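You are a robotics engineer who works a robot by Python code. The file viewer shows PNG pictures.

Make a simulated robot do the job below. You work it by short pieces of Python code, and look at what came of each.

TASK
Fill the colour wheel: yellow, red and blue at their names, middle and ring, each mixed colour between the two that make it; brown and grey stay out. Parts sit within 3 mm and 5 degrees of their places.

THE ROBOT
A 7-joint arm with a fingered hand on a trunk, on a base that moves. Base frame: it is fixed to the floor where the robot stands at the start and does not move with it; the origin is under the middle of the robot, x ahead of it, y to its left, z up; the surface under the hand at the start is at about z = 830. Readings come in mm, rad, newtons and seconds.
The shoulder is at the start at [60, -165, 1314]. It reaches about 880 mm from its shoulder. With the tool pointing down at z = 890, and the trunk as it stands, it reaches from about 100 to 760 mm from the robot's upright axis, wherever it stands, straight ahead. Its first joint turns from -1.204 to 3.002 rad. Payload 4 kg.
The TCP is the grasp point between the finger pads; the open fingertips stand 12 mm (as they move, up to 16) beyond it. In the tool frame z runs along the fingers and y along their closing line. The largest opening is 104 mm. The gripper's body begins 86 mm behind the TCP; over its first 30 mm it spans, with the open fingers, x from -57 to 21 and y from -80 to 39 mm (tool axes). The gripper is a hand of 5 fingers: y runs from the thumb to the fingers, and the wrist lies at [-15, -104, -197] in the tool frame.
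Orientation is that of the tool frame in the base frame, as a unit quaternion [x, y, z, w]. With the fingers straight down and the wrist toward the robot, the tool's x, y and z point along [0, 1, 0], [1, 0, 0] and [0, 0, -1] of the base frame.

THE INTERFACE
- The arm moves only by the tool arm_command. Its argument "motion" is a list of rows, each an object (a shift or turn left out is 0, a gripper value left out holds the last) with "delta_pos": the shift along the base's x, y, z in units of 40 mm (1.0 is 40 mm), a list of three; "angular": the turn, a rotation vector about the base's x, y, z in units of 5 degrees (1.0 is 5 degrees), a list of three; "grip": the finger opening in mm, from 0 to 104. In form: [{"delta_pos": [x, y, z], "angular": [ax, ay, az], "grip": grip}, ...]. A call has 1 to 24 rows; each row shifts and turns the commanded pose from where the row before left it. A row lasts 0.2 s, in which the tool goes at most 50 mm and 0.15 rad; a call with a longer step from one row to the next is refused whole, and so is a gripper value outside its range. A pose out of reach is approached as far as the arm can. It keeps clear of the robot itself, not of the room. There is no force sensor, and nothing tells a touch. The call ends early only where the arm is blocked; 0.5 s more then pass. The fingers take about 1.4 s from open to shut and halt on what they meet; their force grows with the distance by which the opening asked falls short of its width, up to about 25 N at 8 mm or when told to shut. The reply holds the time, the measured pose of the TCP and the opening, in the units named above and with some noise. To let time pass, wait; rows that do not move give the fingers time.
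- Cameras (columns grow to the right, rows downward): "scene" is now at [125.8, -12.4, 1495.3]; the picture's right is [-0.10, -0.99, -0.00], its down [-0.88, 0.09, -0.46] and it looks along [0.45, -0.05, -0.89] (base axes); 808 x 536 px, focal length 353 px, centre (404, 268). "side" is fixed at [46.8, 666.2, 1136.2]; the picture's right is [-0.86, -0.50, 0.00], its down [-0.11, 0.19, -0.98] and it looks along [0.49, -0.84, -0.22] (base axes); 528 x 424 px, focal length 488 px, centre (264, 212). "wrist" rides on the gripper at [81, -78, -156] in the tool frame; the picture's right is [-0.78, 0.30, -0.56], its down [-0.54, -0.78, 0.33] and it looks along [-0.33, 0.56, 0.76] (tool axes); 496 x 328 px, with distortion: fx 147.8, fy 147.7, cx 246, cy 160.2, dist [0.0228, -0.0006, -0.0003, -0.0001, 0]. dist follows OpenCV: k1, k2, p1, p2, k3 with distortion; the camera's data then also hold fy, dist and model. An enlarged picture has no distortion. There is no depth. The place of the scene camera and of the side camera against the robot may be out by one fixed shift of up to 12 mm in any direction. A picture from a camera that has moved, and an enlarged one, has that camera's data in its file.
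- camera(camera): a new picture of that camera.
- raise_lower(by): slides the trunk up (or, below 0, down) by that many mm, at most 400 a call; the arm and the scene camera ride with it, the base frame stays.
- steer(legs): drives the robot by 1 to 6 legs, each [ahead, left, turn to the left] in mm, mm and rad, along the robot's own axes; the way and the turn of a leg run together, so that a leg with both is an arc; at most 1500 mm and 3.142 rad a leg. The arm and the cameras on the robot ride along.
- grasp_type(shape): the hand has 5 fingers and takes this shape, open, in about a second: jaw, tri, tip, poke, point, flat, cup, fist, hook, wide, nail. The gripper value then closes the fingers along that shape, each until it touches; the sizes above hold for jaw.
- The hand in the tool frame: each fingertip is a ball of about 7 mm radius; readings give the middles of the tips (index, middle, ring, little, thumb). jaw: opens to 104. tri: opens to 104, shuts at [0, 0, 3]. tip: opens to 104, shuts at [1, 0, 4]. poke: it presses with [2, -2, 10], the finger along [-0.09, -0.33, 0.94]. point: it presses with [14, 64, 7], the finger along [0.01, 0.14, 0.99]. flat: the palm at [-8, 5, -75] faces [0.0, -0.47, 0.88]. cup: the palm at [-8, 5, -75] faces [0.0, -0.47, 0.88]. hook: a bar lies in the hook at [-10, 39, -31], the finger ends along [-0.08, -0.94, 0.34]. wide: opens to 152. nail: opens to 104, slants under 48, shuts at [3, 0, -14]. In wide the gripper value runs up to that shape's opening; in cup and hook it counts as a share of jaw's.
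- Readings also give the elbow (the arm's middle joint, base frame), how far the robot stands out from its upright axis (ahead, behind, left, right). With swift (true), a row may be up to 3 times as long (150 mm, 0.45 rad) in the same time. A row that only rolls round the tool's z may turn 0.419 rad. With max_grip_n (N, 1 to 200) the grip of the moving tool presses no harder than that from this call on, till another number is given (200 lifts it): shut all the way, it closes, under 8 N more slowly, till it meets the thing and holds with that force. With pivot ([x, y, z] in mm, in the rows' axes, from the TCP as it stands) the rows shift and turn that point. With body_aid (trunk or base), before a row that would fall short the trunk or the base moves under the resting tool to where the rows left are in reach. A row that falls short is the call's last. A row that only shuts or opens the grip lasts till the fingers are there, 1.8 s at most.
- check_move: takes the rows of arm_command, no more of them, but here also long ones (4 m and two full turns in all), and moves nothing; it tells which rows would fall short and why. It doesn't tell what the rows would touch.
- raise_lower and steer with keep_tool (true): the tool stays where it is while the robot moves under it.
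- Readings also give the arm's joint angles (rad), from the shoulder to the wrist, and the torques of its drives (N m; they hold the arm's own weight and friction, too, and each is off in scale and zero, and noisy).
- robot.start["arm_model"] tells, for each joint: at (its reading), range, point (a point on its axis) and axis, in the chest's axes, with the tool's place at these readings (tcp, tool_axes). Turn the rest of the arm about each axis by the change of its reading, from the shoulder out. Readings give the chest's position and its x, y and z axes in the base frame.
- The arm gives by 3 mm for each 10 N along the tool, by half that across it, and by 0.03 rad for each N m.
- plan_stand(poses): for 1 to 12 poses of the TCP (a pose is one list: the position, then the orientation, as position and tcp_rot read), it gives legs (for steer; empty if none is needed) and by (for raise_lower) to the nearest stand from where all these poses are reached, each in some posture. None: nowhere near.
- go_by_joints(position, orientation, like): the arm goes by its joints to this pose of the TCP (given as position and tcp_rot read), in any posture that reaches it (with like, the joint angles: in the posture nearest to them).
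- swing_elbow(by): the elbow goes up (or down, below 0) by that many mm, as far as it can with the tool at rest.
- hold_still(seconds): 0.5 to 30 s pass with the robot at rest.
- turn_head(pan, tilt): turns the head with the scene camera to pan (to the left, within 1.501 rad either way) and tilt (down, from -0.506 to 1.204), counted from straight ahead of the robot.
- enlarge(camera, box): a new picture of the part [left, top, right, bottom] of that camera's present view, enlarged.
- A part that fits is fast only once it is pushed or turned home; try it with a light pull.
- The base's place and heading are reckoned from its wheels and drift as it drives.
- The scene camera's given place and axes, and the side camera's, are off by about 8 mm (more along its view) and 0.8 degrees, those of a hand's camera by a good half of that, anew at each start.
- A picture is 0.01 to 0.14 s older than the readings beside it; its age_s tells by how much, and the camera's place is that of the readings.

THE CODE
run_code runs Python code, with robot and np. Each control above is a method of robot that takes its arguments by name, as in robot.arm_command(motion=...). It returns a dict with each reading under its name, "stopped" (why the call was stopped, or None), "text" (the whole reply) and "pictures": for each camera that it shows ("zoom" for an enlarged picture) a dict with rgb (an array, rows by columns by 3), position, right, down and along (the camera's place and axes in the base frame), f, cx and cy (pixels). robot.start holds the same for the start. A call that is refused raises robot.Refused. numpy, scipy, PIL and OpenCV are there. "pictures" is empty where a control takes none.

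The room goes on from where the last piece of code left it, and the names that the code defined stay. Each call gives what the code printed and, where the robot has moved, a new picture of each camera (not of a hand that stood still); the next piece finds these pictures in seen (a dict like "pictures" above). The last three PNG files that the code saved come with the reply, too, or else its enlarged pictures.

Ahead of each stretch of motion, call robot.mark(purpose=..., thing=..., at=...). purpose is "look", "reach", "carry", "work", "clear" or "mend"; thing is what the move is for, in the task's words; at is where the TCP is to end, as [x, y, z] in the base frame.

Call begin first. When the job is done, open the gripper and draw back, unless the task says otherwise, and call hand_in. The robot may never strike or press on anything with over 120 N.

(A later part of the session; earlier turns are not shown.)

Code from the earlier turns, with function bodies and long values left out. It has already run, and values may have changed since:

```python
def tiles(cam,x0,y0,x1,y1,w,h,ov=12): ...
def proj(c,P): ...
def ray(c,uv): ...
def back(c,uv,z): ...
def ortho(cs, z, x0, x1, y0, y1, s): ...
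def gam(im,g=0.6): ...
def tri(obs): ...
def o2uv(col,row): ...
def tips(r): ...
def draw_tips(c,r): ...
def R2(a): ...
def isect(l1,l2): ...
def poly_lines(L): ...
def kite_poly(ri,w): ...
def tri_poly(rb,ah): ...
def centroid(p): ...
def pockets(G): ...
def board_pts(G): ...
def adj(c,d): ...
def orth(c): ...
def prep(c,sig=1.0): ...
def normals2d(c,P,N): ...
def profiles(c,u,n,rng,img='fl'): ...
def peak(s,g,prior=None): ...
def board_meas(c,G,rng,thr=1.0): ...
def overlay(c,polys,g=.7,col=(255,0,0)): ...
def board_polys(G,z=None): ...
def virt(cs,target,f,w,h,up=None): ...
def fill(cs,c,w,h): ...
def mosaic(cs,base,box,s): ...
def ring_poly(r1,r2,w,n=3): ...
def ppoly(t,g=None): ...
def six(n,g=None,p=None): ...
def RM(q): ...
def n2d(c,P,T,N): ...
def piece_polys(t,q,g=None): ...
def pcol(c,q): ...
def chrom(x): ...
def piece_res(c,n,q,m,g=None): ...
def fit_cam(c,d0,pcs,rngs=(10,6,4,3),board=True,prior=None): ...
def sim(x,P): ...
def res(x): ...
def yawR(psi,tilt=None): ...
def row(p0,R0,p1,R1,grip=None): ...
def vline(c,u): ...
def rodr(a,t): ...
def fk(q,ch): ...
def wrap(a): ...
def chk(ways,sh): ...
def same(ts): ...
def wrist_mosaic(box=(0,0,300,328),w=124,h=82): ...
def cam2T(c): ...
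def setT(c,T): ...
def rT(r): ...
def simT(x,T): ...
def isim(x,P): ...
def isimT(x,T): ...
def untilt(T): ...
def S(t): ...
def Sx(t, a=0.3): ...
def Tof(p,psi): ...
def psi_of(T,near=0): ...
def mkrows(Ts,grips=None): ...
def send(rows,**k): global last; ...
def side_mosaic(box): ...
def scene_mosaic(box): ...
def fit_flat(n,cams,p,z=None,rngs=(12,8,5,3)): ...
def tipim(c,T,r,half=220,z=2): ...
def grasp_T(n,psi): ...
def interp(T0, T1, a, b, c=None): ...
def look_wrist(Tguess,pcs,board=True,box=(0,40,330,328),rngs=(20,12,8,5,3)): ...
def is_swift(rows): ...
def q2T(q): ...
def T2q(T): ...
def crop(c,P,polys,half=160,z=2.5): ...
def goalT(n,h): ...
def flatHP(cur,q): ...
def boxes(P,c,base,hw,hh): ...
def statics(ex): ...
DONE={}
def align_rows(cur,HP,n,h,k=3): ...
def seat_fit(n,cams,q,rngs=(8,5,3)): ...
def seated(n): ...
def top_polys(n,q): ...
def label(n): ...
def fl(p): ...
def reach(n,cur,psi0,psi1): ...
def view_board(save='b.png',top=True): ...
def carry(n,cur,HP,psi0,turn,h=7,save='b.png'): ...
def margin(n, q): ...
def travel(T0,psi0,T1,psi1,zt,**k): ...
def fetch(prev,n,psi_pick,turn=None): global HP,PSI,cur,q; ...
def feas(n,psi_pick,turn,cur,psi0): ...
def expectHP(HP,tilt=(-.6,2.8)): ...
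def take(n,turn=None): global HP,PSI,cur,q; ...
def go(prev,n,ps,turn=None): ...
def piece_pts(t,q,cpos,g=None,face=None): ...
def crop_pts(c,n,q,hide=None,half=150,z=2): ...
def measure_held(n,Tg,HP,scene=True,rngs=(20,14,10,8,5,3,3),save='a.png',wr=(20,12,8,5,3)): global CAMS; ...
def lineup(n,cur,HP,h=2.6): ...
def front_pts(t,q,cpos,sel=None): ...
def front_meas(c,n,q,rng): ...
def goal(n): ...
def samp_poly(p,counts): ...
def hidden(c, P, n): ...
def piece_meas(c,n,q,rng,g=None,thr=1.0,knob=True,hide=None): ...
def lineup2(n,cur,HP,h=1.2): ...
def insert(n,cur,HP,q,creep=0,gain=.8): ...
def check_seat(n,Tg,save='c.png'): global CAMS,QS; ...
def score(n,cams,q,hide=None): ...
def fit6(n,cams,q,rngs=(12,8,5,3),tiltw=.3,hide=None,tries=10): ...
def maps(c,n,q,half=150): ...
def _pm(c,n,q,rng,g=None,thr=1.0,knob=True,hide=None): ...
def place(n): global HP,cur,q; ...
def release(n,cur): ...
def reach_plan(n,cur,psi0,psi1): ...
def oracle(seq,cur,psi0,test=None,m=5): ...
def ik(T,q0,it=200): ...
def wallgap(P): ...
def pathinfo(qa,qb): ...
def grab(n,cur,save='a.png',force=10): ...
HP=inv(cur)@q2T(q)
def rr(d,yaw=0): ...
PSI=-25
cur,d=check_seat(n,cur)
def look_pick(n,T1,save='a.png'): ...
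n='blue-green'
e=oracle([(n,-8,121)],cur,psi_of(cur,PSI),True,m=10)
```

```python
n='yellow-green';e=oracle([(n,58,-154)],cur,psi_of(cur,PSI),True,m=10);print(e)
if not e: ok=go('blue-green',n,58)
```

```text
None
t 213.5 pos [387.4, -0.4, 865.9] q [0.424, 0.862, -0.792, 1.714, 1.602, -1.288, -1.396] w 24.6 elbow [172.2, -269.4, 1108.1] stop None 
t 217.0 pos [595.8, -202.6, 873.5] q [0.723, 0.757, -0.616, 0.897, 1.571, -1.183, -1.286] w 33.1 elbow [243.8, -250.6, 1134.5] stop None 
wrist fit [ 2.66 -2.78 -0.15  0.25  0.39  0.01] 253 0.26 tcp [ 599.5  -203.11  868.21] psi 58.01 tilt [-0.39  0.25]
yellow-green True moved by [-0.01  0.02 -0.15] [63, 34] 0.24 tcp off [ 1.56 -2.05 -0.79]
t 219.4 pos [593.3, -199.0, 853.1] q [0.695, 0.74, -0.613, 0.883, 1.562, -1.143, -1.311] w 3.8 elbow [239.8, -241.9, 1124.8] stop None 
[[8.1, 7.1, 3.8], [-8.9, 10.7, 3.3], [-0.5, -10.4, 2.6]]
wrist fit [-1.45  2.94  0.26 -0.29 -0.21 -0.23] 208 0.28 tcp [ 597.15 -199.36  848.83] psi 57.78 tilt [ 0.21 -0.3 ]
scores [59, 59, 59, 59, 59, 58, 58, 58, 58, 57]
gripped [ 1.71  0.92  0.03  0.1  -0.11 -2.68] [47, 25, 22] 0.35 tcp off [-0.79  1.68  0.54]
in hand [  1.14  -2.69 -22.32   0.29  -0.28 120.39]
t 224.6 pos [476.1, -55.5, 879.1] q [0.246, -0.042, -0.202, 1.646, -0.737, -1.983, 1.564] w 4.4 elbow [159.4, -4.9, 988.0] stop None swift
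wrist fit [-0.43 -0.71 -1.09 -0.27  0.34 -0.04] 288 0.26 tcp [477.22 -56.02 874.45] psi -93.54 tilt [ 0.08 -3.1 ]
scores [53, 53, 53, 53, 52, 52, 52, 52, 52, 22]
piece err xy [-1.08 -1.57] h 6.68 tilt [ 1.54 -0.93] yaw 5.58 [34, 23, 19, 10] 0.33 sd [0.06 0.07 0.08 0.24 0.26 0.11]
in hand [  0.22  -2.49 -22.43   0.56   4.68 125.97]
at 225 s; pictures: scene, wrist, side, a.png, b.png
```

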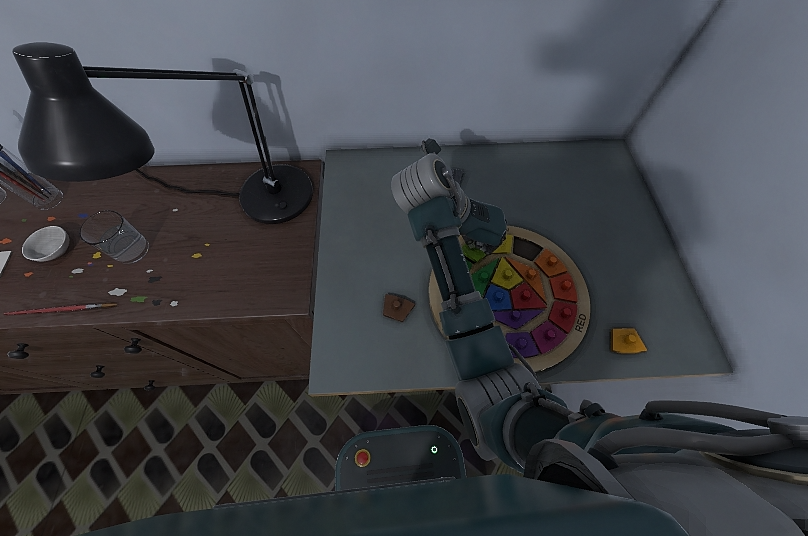

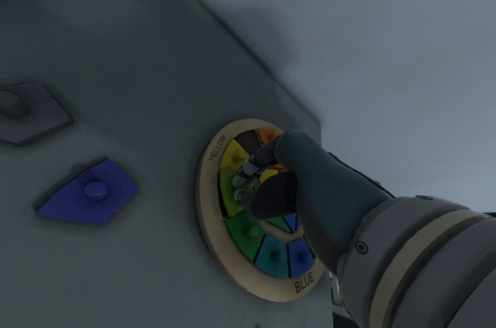

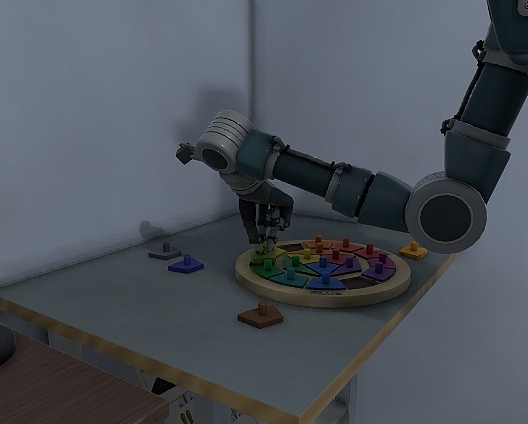

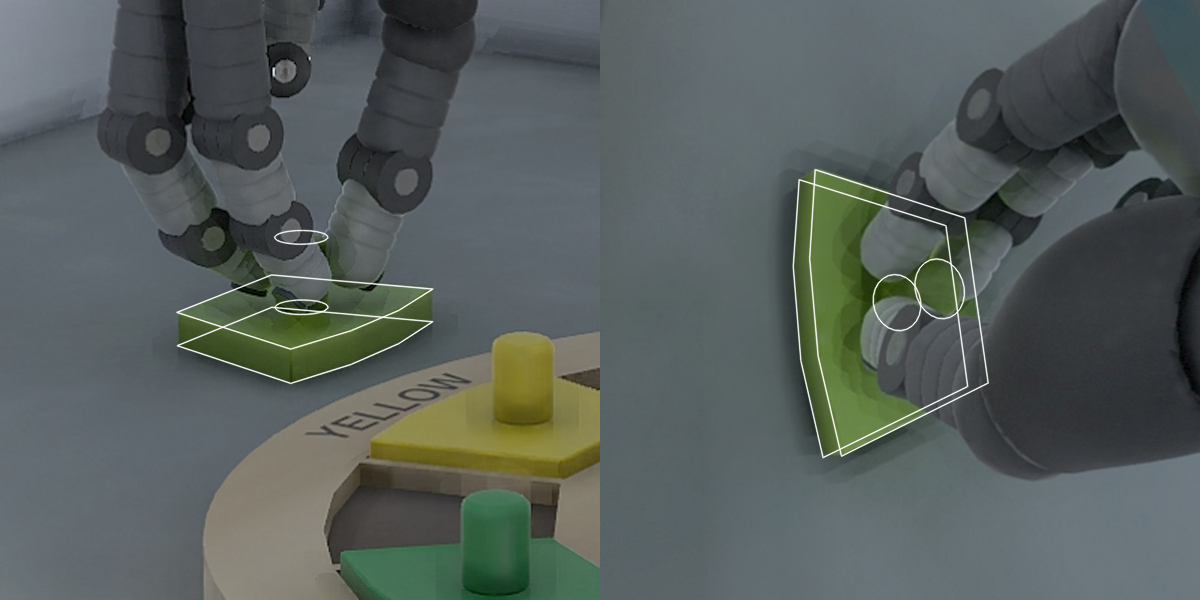

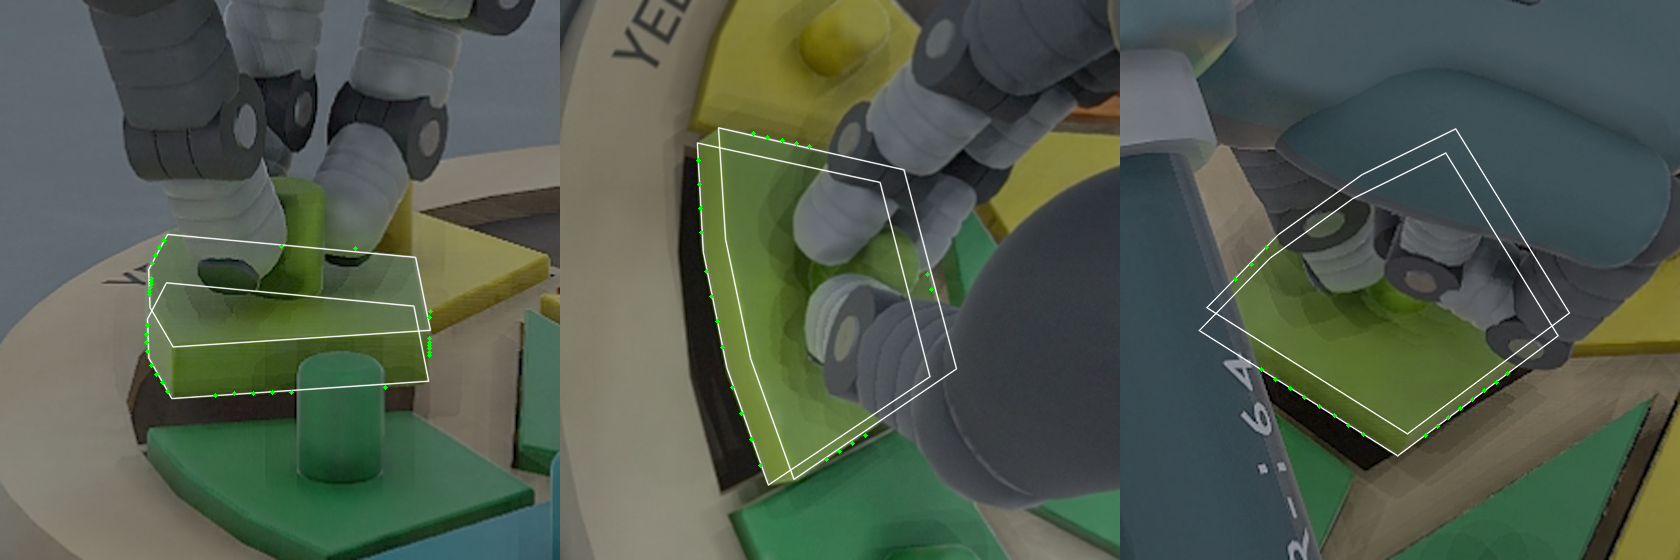

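```python
rows,T1=align_rows(cur,HP,n,2.6);c=robot.check_move(motion=rows+[rr([0,0,-4]),rr([0,0,-4])]);print(c['text'][:200])
if 'would fall short' not in c: ok=place(n)
```

```text
every row is in reach
fingertips at the last pose, as now bent (base frame): [[485.0, -61.0, 864.0], [468.0, -65.0, 864.0], [454.0, -42.0, 931.0], [443.0, -37.0, 937.0], [478.0, -46.0, 864.0]]
t 225.6 pos [476.9, -55.0, 874.6] q [0.276, -0.08, -0.176, 1.571, -0.784, -2.005, 1.63] w 4.4 elbow [171.4, 12.2, 992.7] stop None 
wrist fit [-2.19 -0.72  1.19  0.38 -0.53  0.22] 289 0.3 tcp [478.37 -54.2  870.11] psi -98.88 tilt [-0.74 -4.16]
scores [57, 57, 57, 56, 56, 56, 55, 53, 53, 49]
piece err xy [-1.33 -0.25] h 2.53 tilt [-0.53  1.48] yaw -5.35 [35, 16, 25, 5] 0.24 sd [0.06 0.07 0.05 0.14 0.27 0.11]
in hand [  0.7   -3.5  -22.33  -1.29   3.48 120.47]
margin -2.19
t 226.9 pos [478.4, -53.1, 874.1] q [0.251, -0.019, -0.239, 1.618, -0.705, -1.981, 1.618] w 4.4 elbow [161.9, -14.6, 989.7] stop None 
wrist fit [ 2.54  0.17 -1.29 -0.13  0.35 -0.13] 289 0.32 tcp [480.37 -53.85 868.47] psi -93.73 tilt [ 0.71 -3.68]
scores [54, 54, 54, 54, 53, 53, 53, 53, 53, 39]
piece err xy [0.95 0.09] h 0.98 tilt [0.11 0.31] yaw 0.05 [30, 18, 19, 6] 0.26 sd [0.06 0.07 0.06 0.16 0.3  0.13]
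in hand [  0.61  -3.82 -22.15  -1.26   3.72 120.65]
margin -0.14
t 227.9 pos [476.2, -53.9, 867.8] q [0.239, -0.019, -0.239, 1.62, -0.705, -1.965, 1.632] w 4.4 elbow [156.6, -11.6, 990.4] stop None 
wrist fit [-1.69 -0.45  1.5   0.14 -0.15  0.05] 287 0.3 tcp [478.48 -53.99 863.59] psi -93.76 tilt [ 1.17 -3.65]
scores [22, 22, 21, 21, 20, 18, 17, 17, 17, 16]
tcp off [-1.2  -0.13  1.08] seat [-2.19  2.42  2.11  0.93 -0.2  -0.05] [18, 6, 6] 0.15
at 228 s; pictures: scene, wrist, side, a.png, c.png
```

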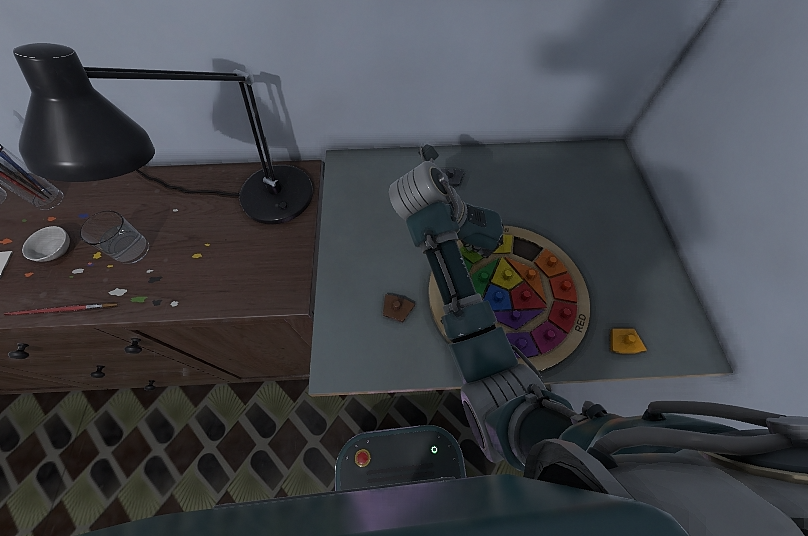

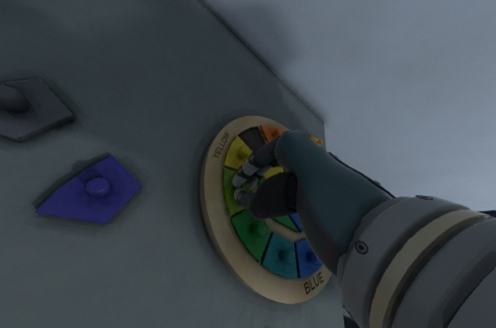

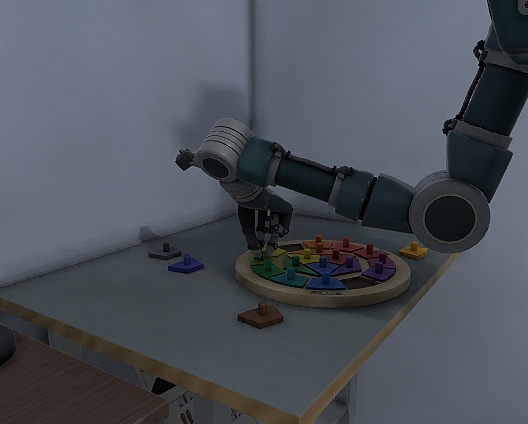

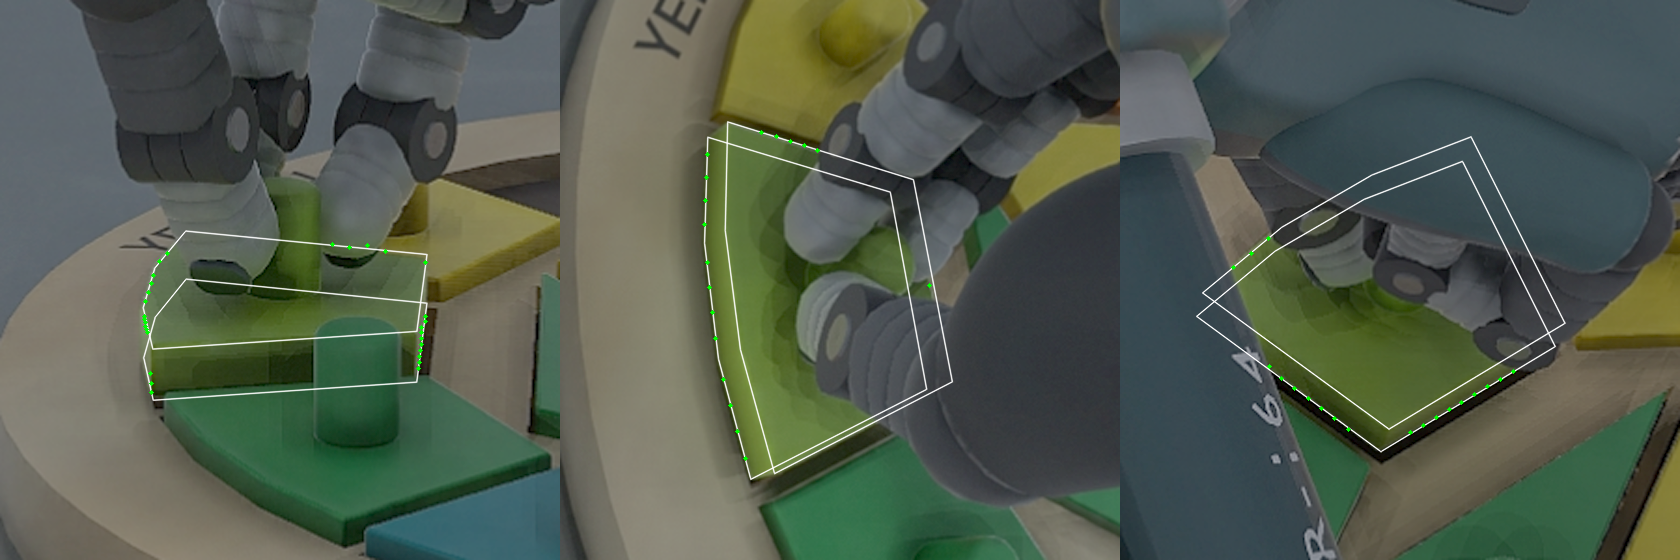

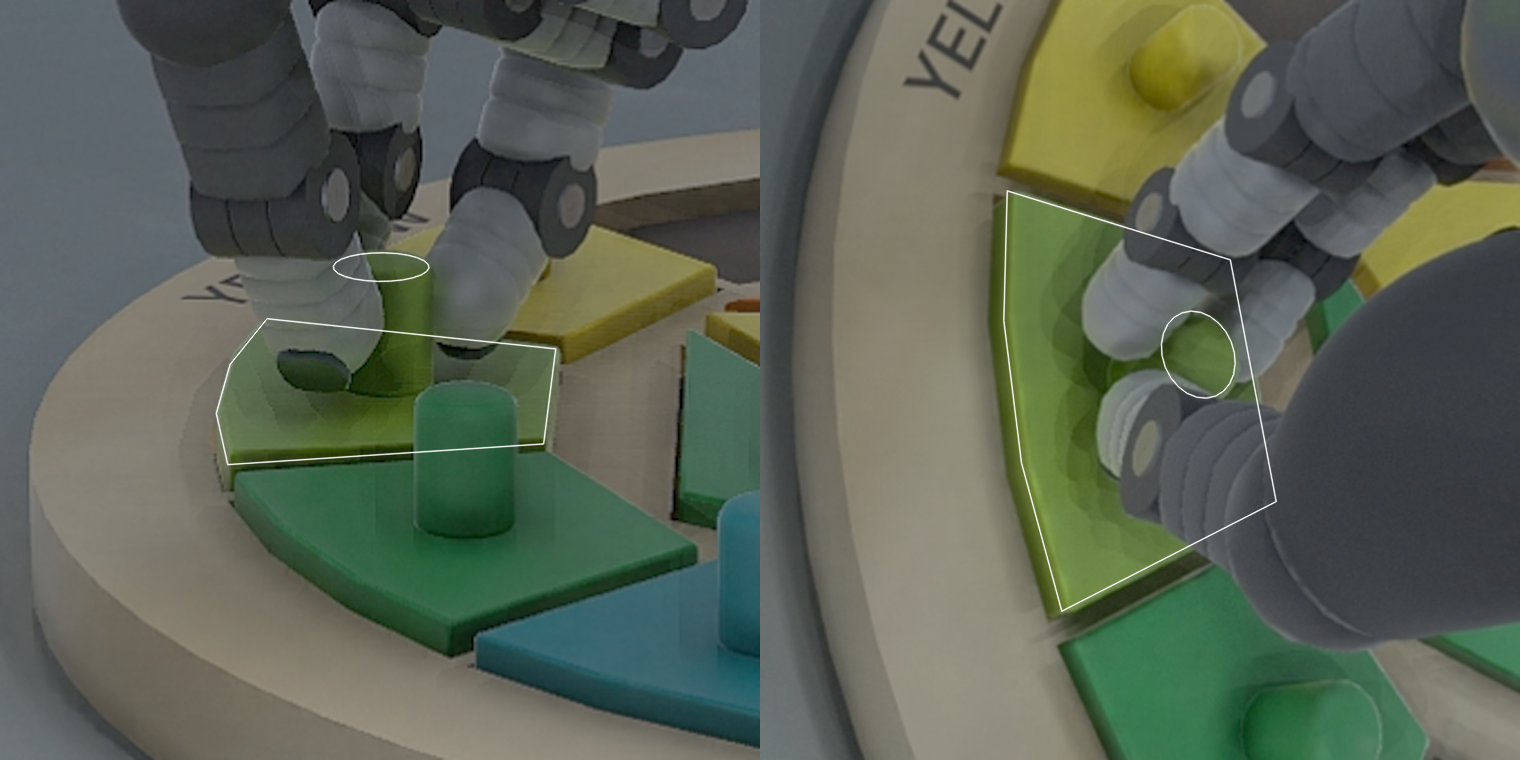

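```python
release(n,cur);DONE.pop(n)
cur,d=check_seat(n,cur);DONE[n]=seated(n)
ps=psi_of(cur,PSI)
for a,b,tn in[(-85,-20,156),(-85,-35,156),(-70,80,-204),(-70,95,-204)]:
    print(a,b,oracle([('yellow-orange',a,153),('blue-violet',b,tn)],cur,ps,m=6))
```

```text
t 229.4 pos [476.3, -53.8, 867.3] q [0.239, -0.019, -0.239, 1.618, -0.705, -1.965, 1.632] w 27.1 elbow [156.6, -11.6, 990.4] stop None 
wrist fit [ 0.2   0.14 -0.56 -0.01  0.02  0.  ] 284 0.26 tcp [478.63 -53.87 863.07] psi -93.76 tilt [ 1.16 -3.66]
scores [19, 19, 19, 19, 19, 19, 19, 18, 18, 18]
tcp off [ 0.15  0.12 -0.52] seat [-0.32  0.57  0.69  0.45 -1.31  0.2 ] [7, 13, 6] 0.15
-85 -20 None
-85 -35 None
-70 80 row 23, 24 (row 23: the arm would meet the robot's body; short by 41.0 mm and 0.454 rad; another posture of th
-70 95 row 23, 24 (row 23: the arm would meet the robot's body; short by 16.0 mm and 0.175 rad; another posture of th
at 229 s; pictures: scene, wrist, side, c.png
```

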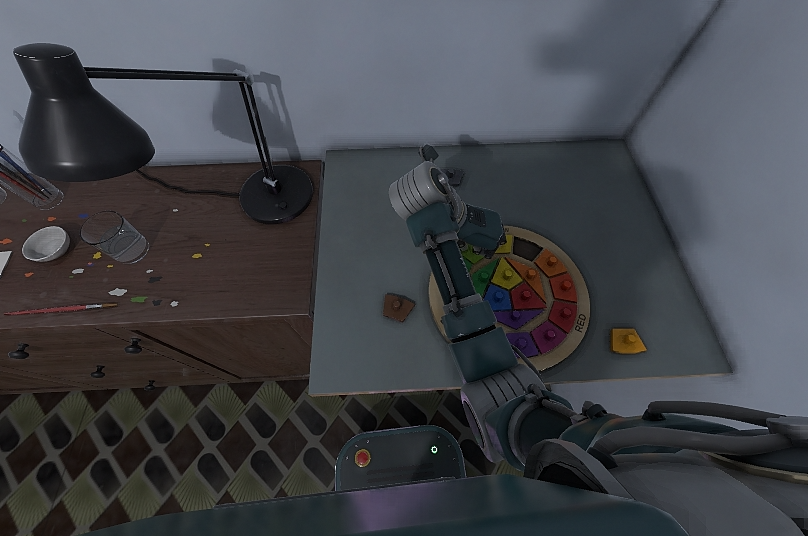

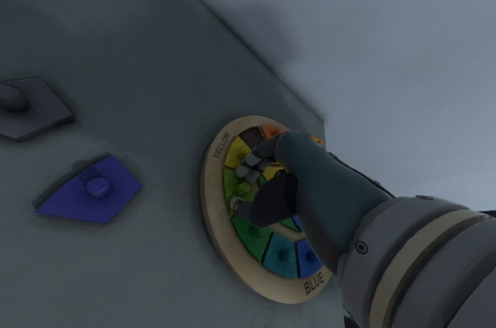

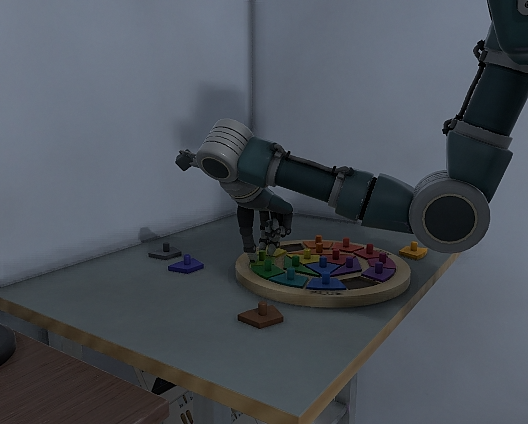

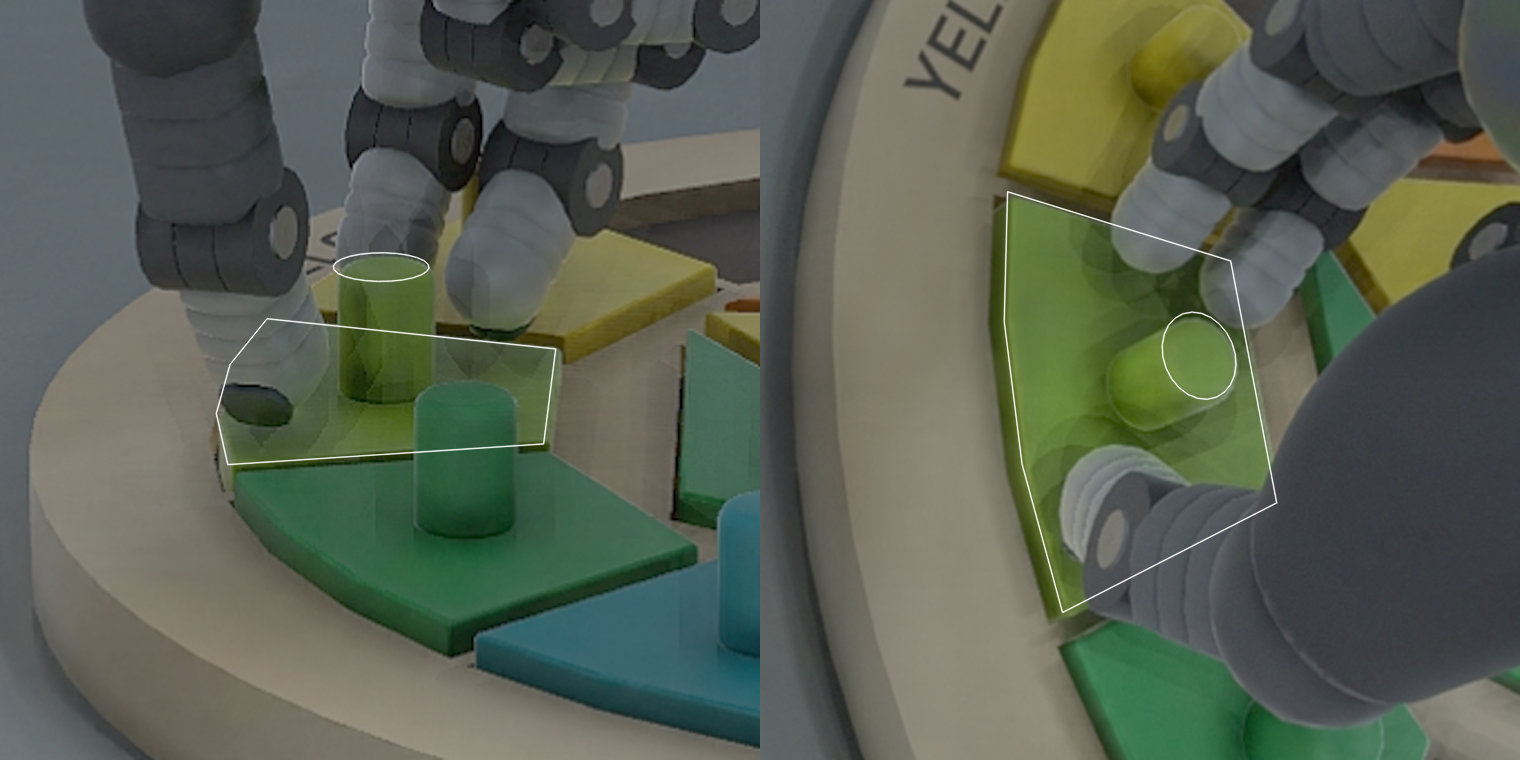

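```python
n='yellow-orange';ok=go(None,n,-75)
```

```text
t 233.3 pos [266.4, -297.5, 874.3] q [-0.517, 0.29, 0.464, 2.178, -0.108, -1.475, 1.086] w 35.3 elbow [-83.8, -129.1, 1021.7] stop None 
wrist fit [ 2.27 -0.98  0.14  0.13 -0.02 -0.34] 125 0.15 tcp [ 265.79 -301.72  868.91] psi -75.34 tilt [0.02 0.13]
yellow-orange True moved by [-0.04 -0.01  0.1 ] [62, 38] 0.18 tcp off [ 1.77 -0.28 -0.09]
t 235.6 pos [265.1, -296.9, 852.1] q [-0.524, 0.267, 0.445, 2.131, -0.136, -1.41, 1.101] w 7.1 elbow [-86.6, -119.1, 1021.5] stop None 
[[9.0, 9.3, 3.6], [-8.9, 9.6, 4.4], [0.6, -11.6, 2.6]]
wrist fit [-1.93 -0.73 -0.61  0.44 -0.39  0.05] 78 0.25 tcp [ 263.24 -300.98  846.57] psi -75.29 tilt [0.39 0.44]
scores [61, 61, 61, 61, 60, 60, 60, 60, 60, 60]
gripped [-0.26  1.44  0.12  0.8  -0.29 -0.49] [48, 28, 14] 0.32 tcp off [-0.74  0.47 -1.72]
in hand [  -0.3     0.24  -19.96   -0.      0.38 -110.82]
t 240.9 pos [468.3, -162.7, 878.6] q [0.295, 0.908, -0.363, 1.403, 1.639, -1.311, -1.401] w 6.7 elbow [141.9, -283.7, 1114.5] stop None swift
wrist fit [-0.74 -0.89  0.4   0.43 -0.47  0.08] 346 0.28 tcp [ 470.72 -162.67  874.01] psi 77.79 tilt [0.47 3.29]
scores [79, 79, 79, 79, 79, 79, 78, 78, 78, 78]
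piece err xy [0.49 2.09] h 7.32 tilt [1.41 0.24] yaw -2.44 [49, 27, 33, 20] 0.32 sd [0.04 0.04 0.04 0.11 0.11 0.15]
in hand [   0.32    0.48  -21.38    0.29    1.99 -113.35]
at 241 s; pictures: scene, wrist, side, a.png, b.png
```

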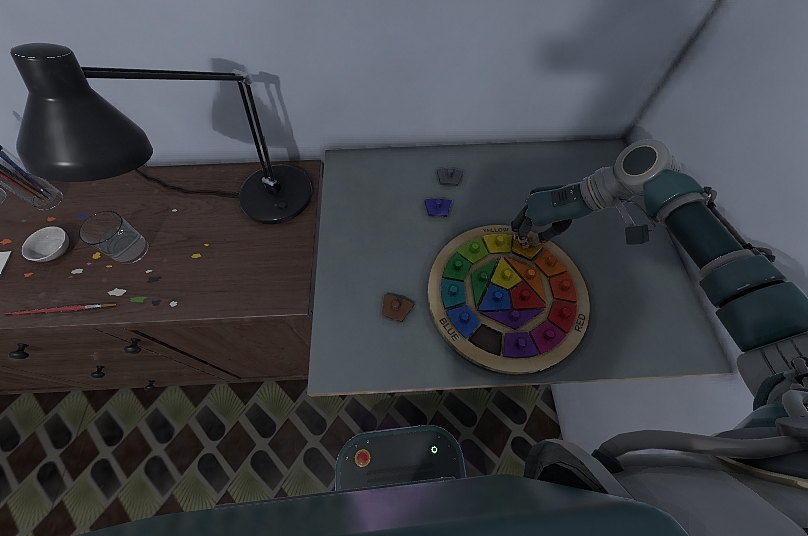

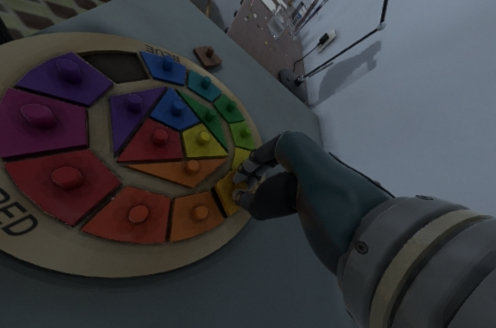

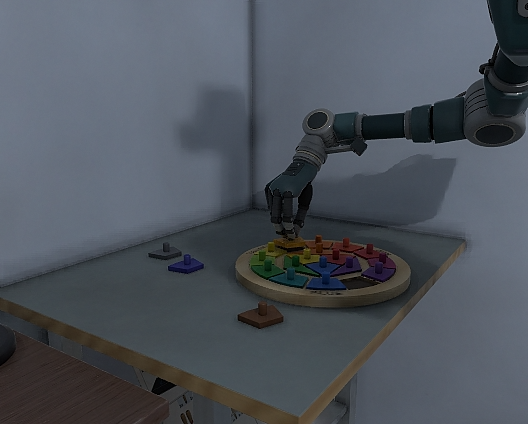

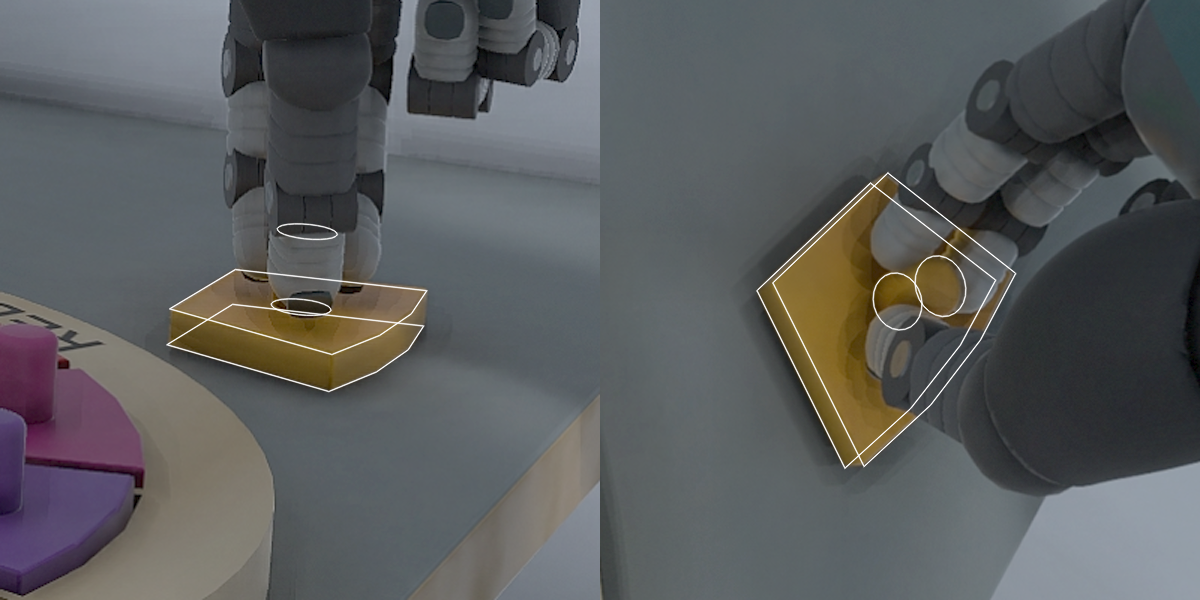

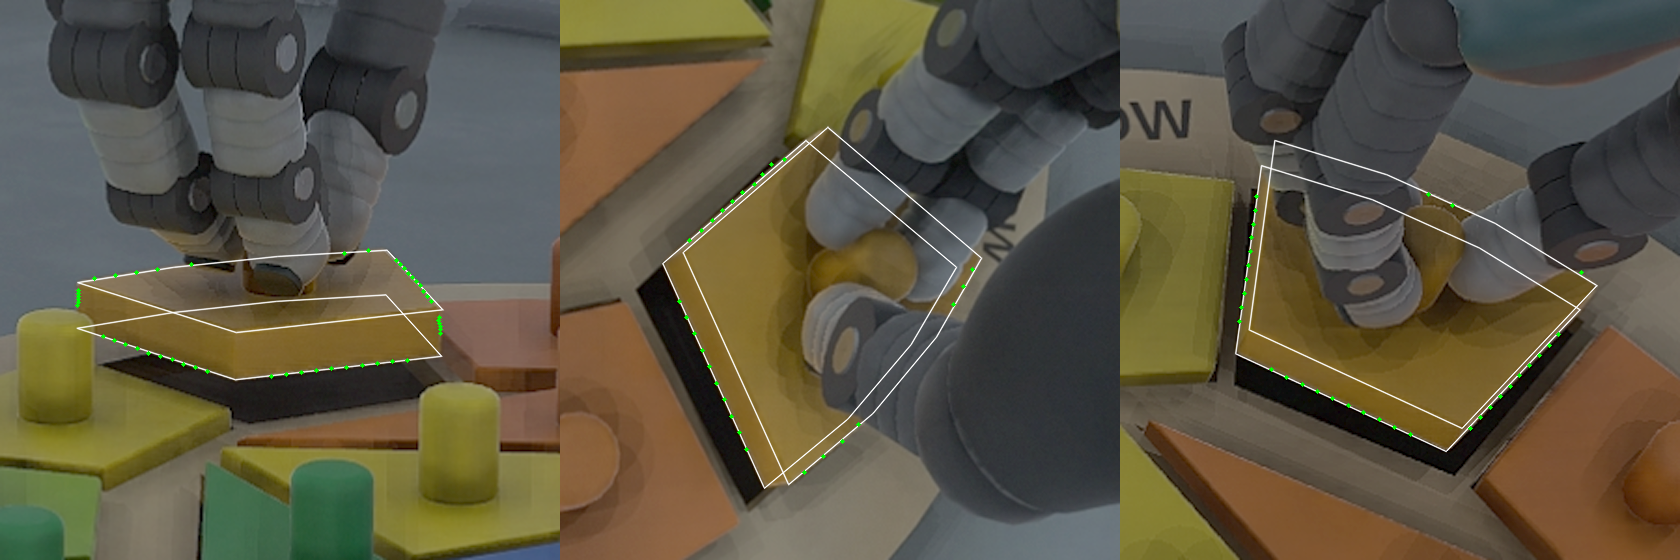

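```python
ok=place(n)
```

```text
t 241.8 pos [467.6, -163.2, 875.1] q [0.316, 0.901, -0.384, 1.391, 1.621, -1.333, -1.433] w 6.7 elbow [146.1, -285.3, 1111.8] stop None 
wrist fit [0.81 0.43 0.6  0.27 0.21 0.15] 341 0.31 tcp [ 470.23 -162.79  869.9 ] psi 80.39 tilt [0.41 2.18]
scores [73, 73, 73, 72, 72, 72, 72, 72, 71, 71]
piece err xy [-0.24  1.56] h 3.53 tilt [ 0.55 -0.2 ] yaw 0.65 [41, 27, 33, 20] 0.41 sd [0.04 0.04 0.04 0.12 0.12 0.15]
in hand [   0.33    0.68  -21.03   -0.07    1.65 -112.85]
margin -0.82
t 242.6 pos [468.0, -164.9, 871.3] q [0.314, 0.901, -0.386, 1.389, 1.613, -1.328, -1.428] w 6.7 elbow [143.1, -285.0, 1109.4] stop None 
wrist fit [-0.63 -1.01 -0.17  0.06 -0.06  0.16] 339 0.36 tcp [ 469.87 -164.76  867.77] psi 79.9 tilt [0.27 1.69]
scores [53, 53, 53, 53, 53, 53, 52, 52, 52, 52]
piece err xy [-0.34 -0.48] h 1.06 tilt [-0.15  0.12] yaw -0.13 [29, 17, 30, 20] 0.36 sd [0.05 0.05 0.05 0.14 0.12 0.18]
in hand [   0.47    0.4   -21.36    0.06    1.88 -113.14]
margin 0.24
t 243.5 pos [468.5, -164.9, 866.0] q [0.309, 0.894, -0.384, 1.377, 1.611, -1.316, -1.445] w 6.7 elbow [145.1, -282.5, 1109.2] stop None 
wrist fit [-0.54 -0.06 -0.48 -0.06 -0.31 -0.17] 296 0.28 tcp [ 470.54 -165.02  861.67] psi 79.88 tilt [0.71 1.78]
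scores [24, 24, 24, 24, 23, 23, 23, 22, 22, 22]
tcp off [ 0.51 -0.5  -0.04] seat [ 1.58  0.06 -0.27 -2.11  2.06 -1.56] [13, 6, 20] 0.2
at 244 s; pictures: scene, wrist, side, a.png, c.png
```

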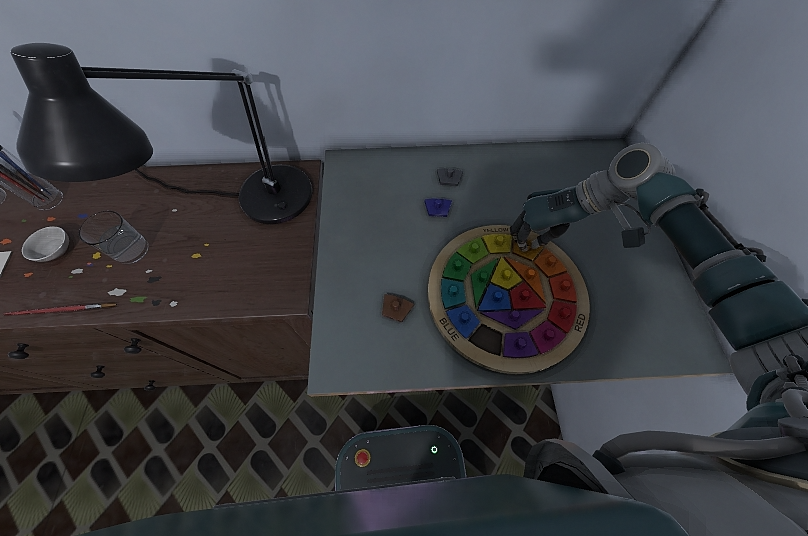

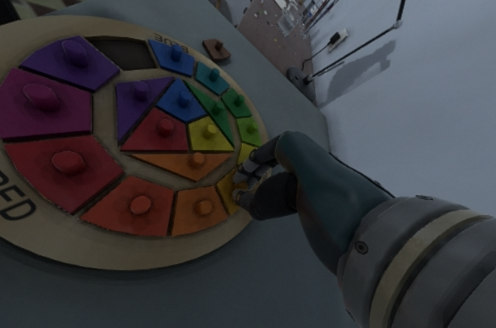

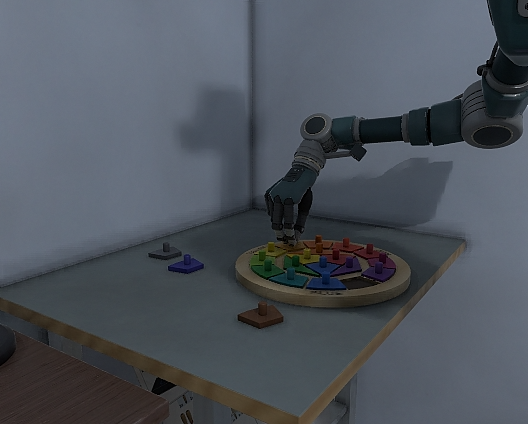

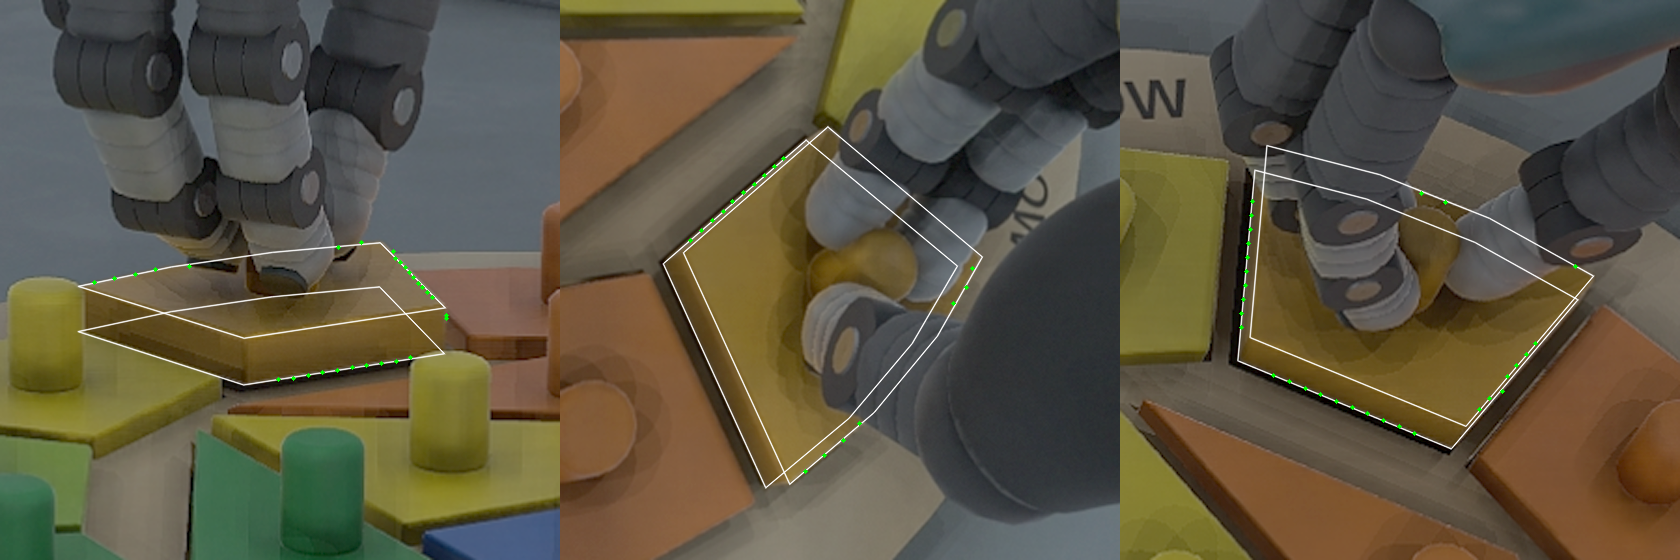

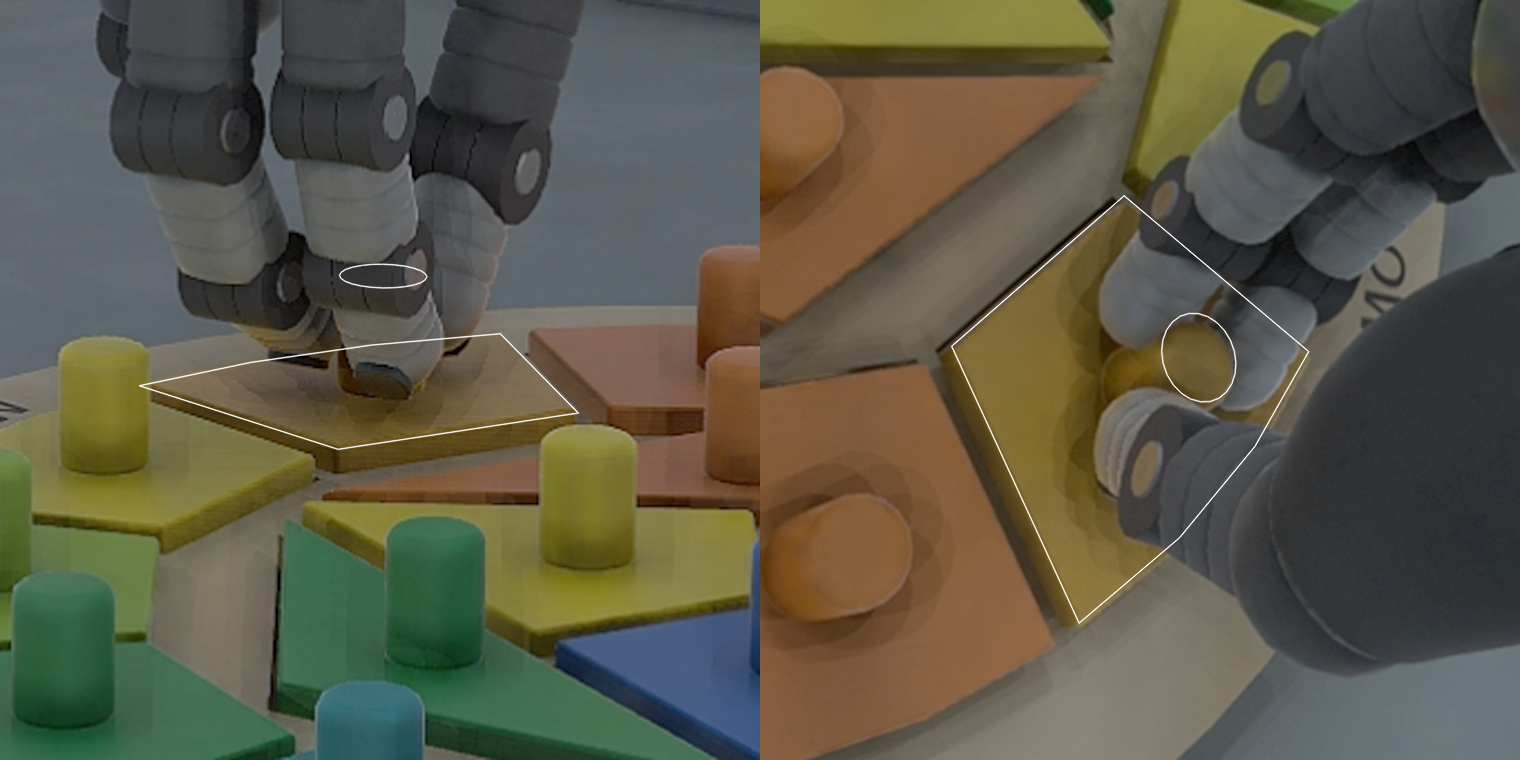

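```python
import inspect
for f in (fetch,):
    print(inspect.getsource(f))
n='blue-violet'; ok=go('yellow-orange',n,-30); print(ok)
```

```text
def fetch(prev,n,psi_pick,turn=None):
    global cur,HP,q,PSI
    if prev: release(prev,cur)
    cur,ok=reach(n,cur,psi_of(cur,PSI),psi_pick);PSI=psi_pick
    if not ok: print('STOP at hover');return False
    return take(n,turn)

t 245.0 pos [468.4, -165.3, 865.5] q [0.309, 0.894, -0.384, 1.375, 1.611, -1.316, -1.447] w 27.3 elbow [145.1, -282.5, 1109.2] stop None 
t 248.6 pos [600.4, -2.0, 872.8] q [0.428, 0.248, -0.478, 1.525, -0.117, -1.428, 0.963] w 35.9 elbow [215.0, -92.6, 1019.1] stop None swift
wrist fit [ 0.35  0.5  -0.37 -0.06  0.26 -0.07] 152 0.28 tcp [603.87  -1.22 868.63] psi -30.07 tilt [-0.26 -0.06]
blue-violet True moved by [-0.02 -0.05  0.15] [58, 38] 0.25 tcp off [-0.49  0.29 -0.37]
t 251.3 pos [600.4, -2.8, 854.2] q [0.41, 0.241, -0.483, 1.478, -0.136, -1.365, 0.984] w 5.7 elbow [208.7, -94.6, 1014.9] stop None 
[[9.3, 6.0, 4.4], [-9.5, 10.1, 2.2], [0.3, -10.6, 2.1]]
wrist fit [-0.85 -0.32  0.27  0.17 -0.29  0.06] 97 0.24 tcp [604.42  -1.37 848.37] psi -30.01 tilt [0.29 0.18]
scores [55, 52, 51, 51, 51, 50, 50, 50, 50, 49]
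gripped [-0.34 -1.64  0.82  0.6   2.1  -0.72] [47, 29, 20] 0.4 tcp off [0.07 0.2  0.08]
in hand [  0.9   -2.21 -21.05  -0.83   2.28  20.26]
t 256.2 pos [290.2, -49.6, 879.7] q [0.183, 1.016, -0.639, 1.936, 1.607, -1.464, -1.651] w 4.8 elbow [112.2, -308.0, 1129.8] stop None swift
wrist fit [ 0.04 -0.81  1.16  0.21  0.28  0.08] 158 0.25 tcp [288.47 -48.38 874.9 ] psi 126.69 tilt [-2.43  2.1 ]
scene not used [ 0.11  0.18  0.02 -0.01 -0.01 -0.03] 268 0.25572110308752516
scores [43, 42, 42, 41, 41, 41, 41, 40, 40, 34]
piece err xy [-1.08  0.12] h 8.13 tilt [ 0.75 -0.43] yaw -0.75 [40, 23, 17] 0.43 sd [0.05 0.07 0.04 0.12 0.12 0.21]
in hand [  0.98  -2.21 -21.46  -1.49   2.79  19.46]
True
at 256 s; pictures: scene, wrist, side, a.png, b.png
```

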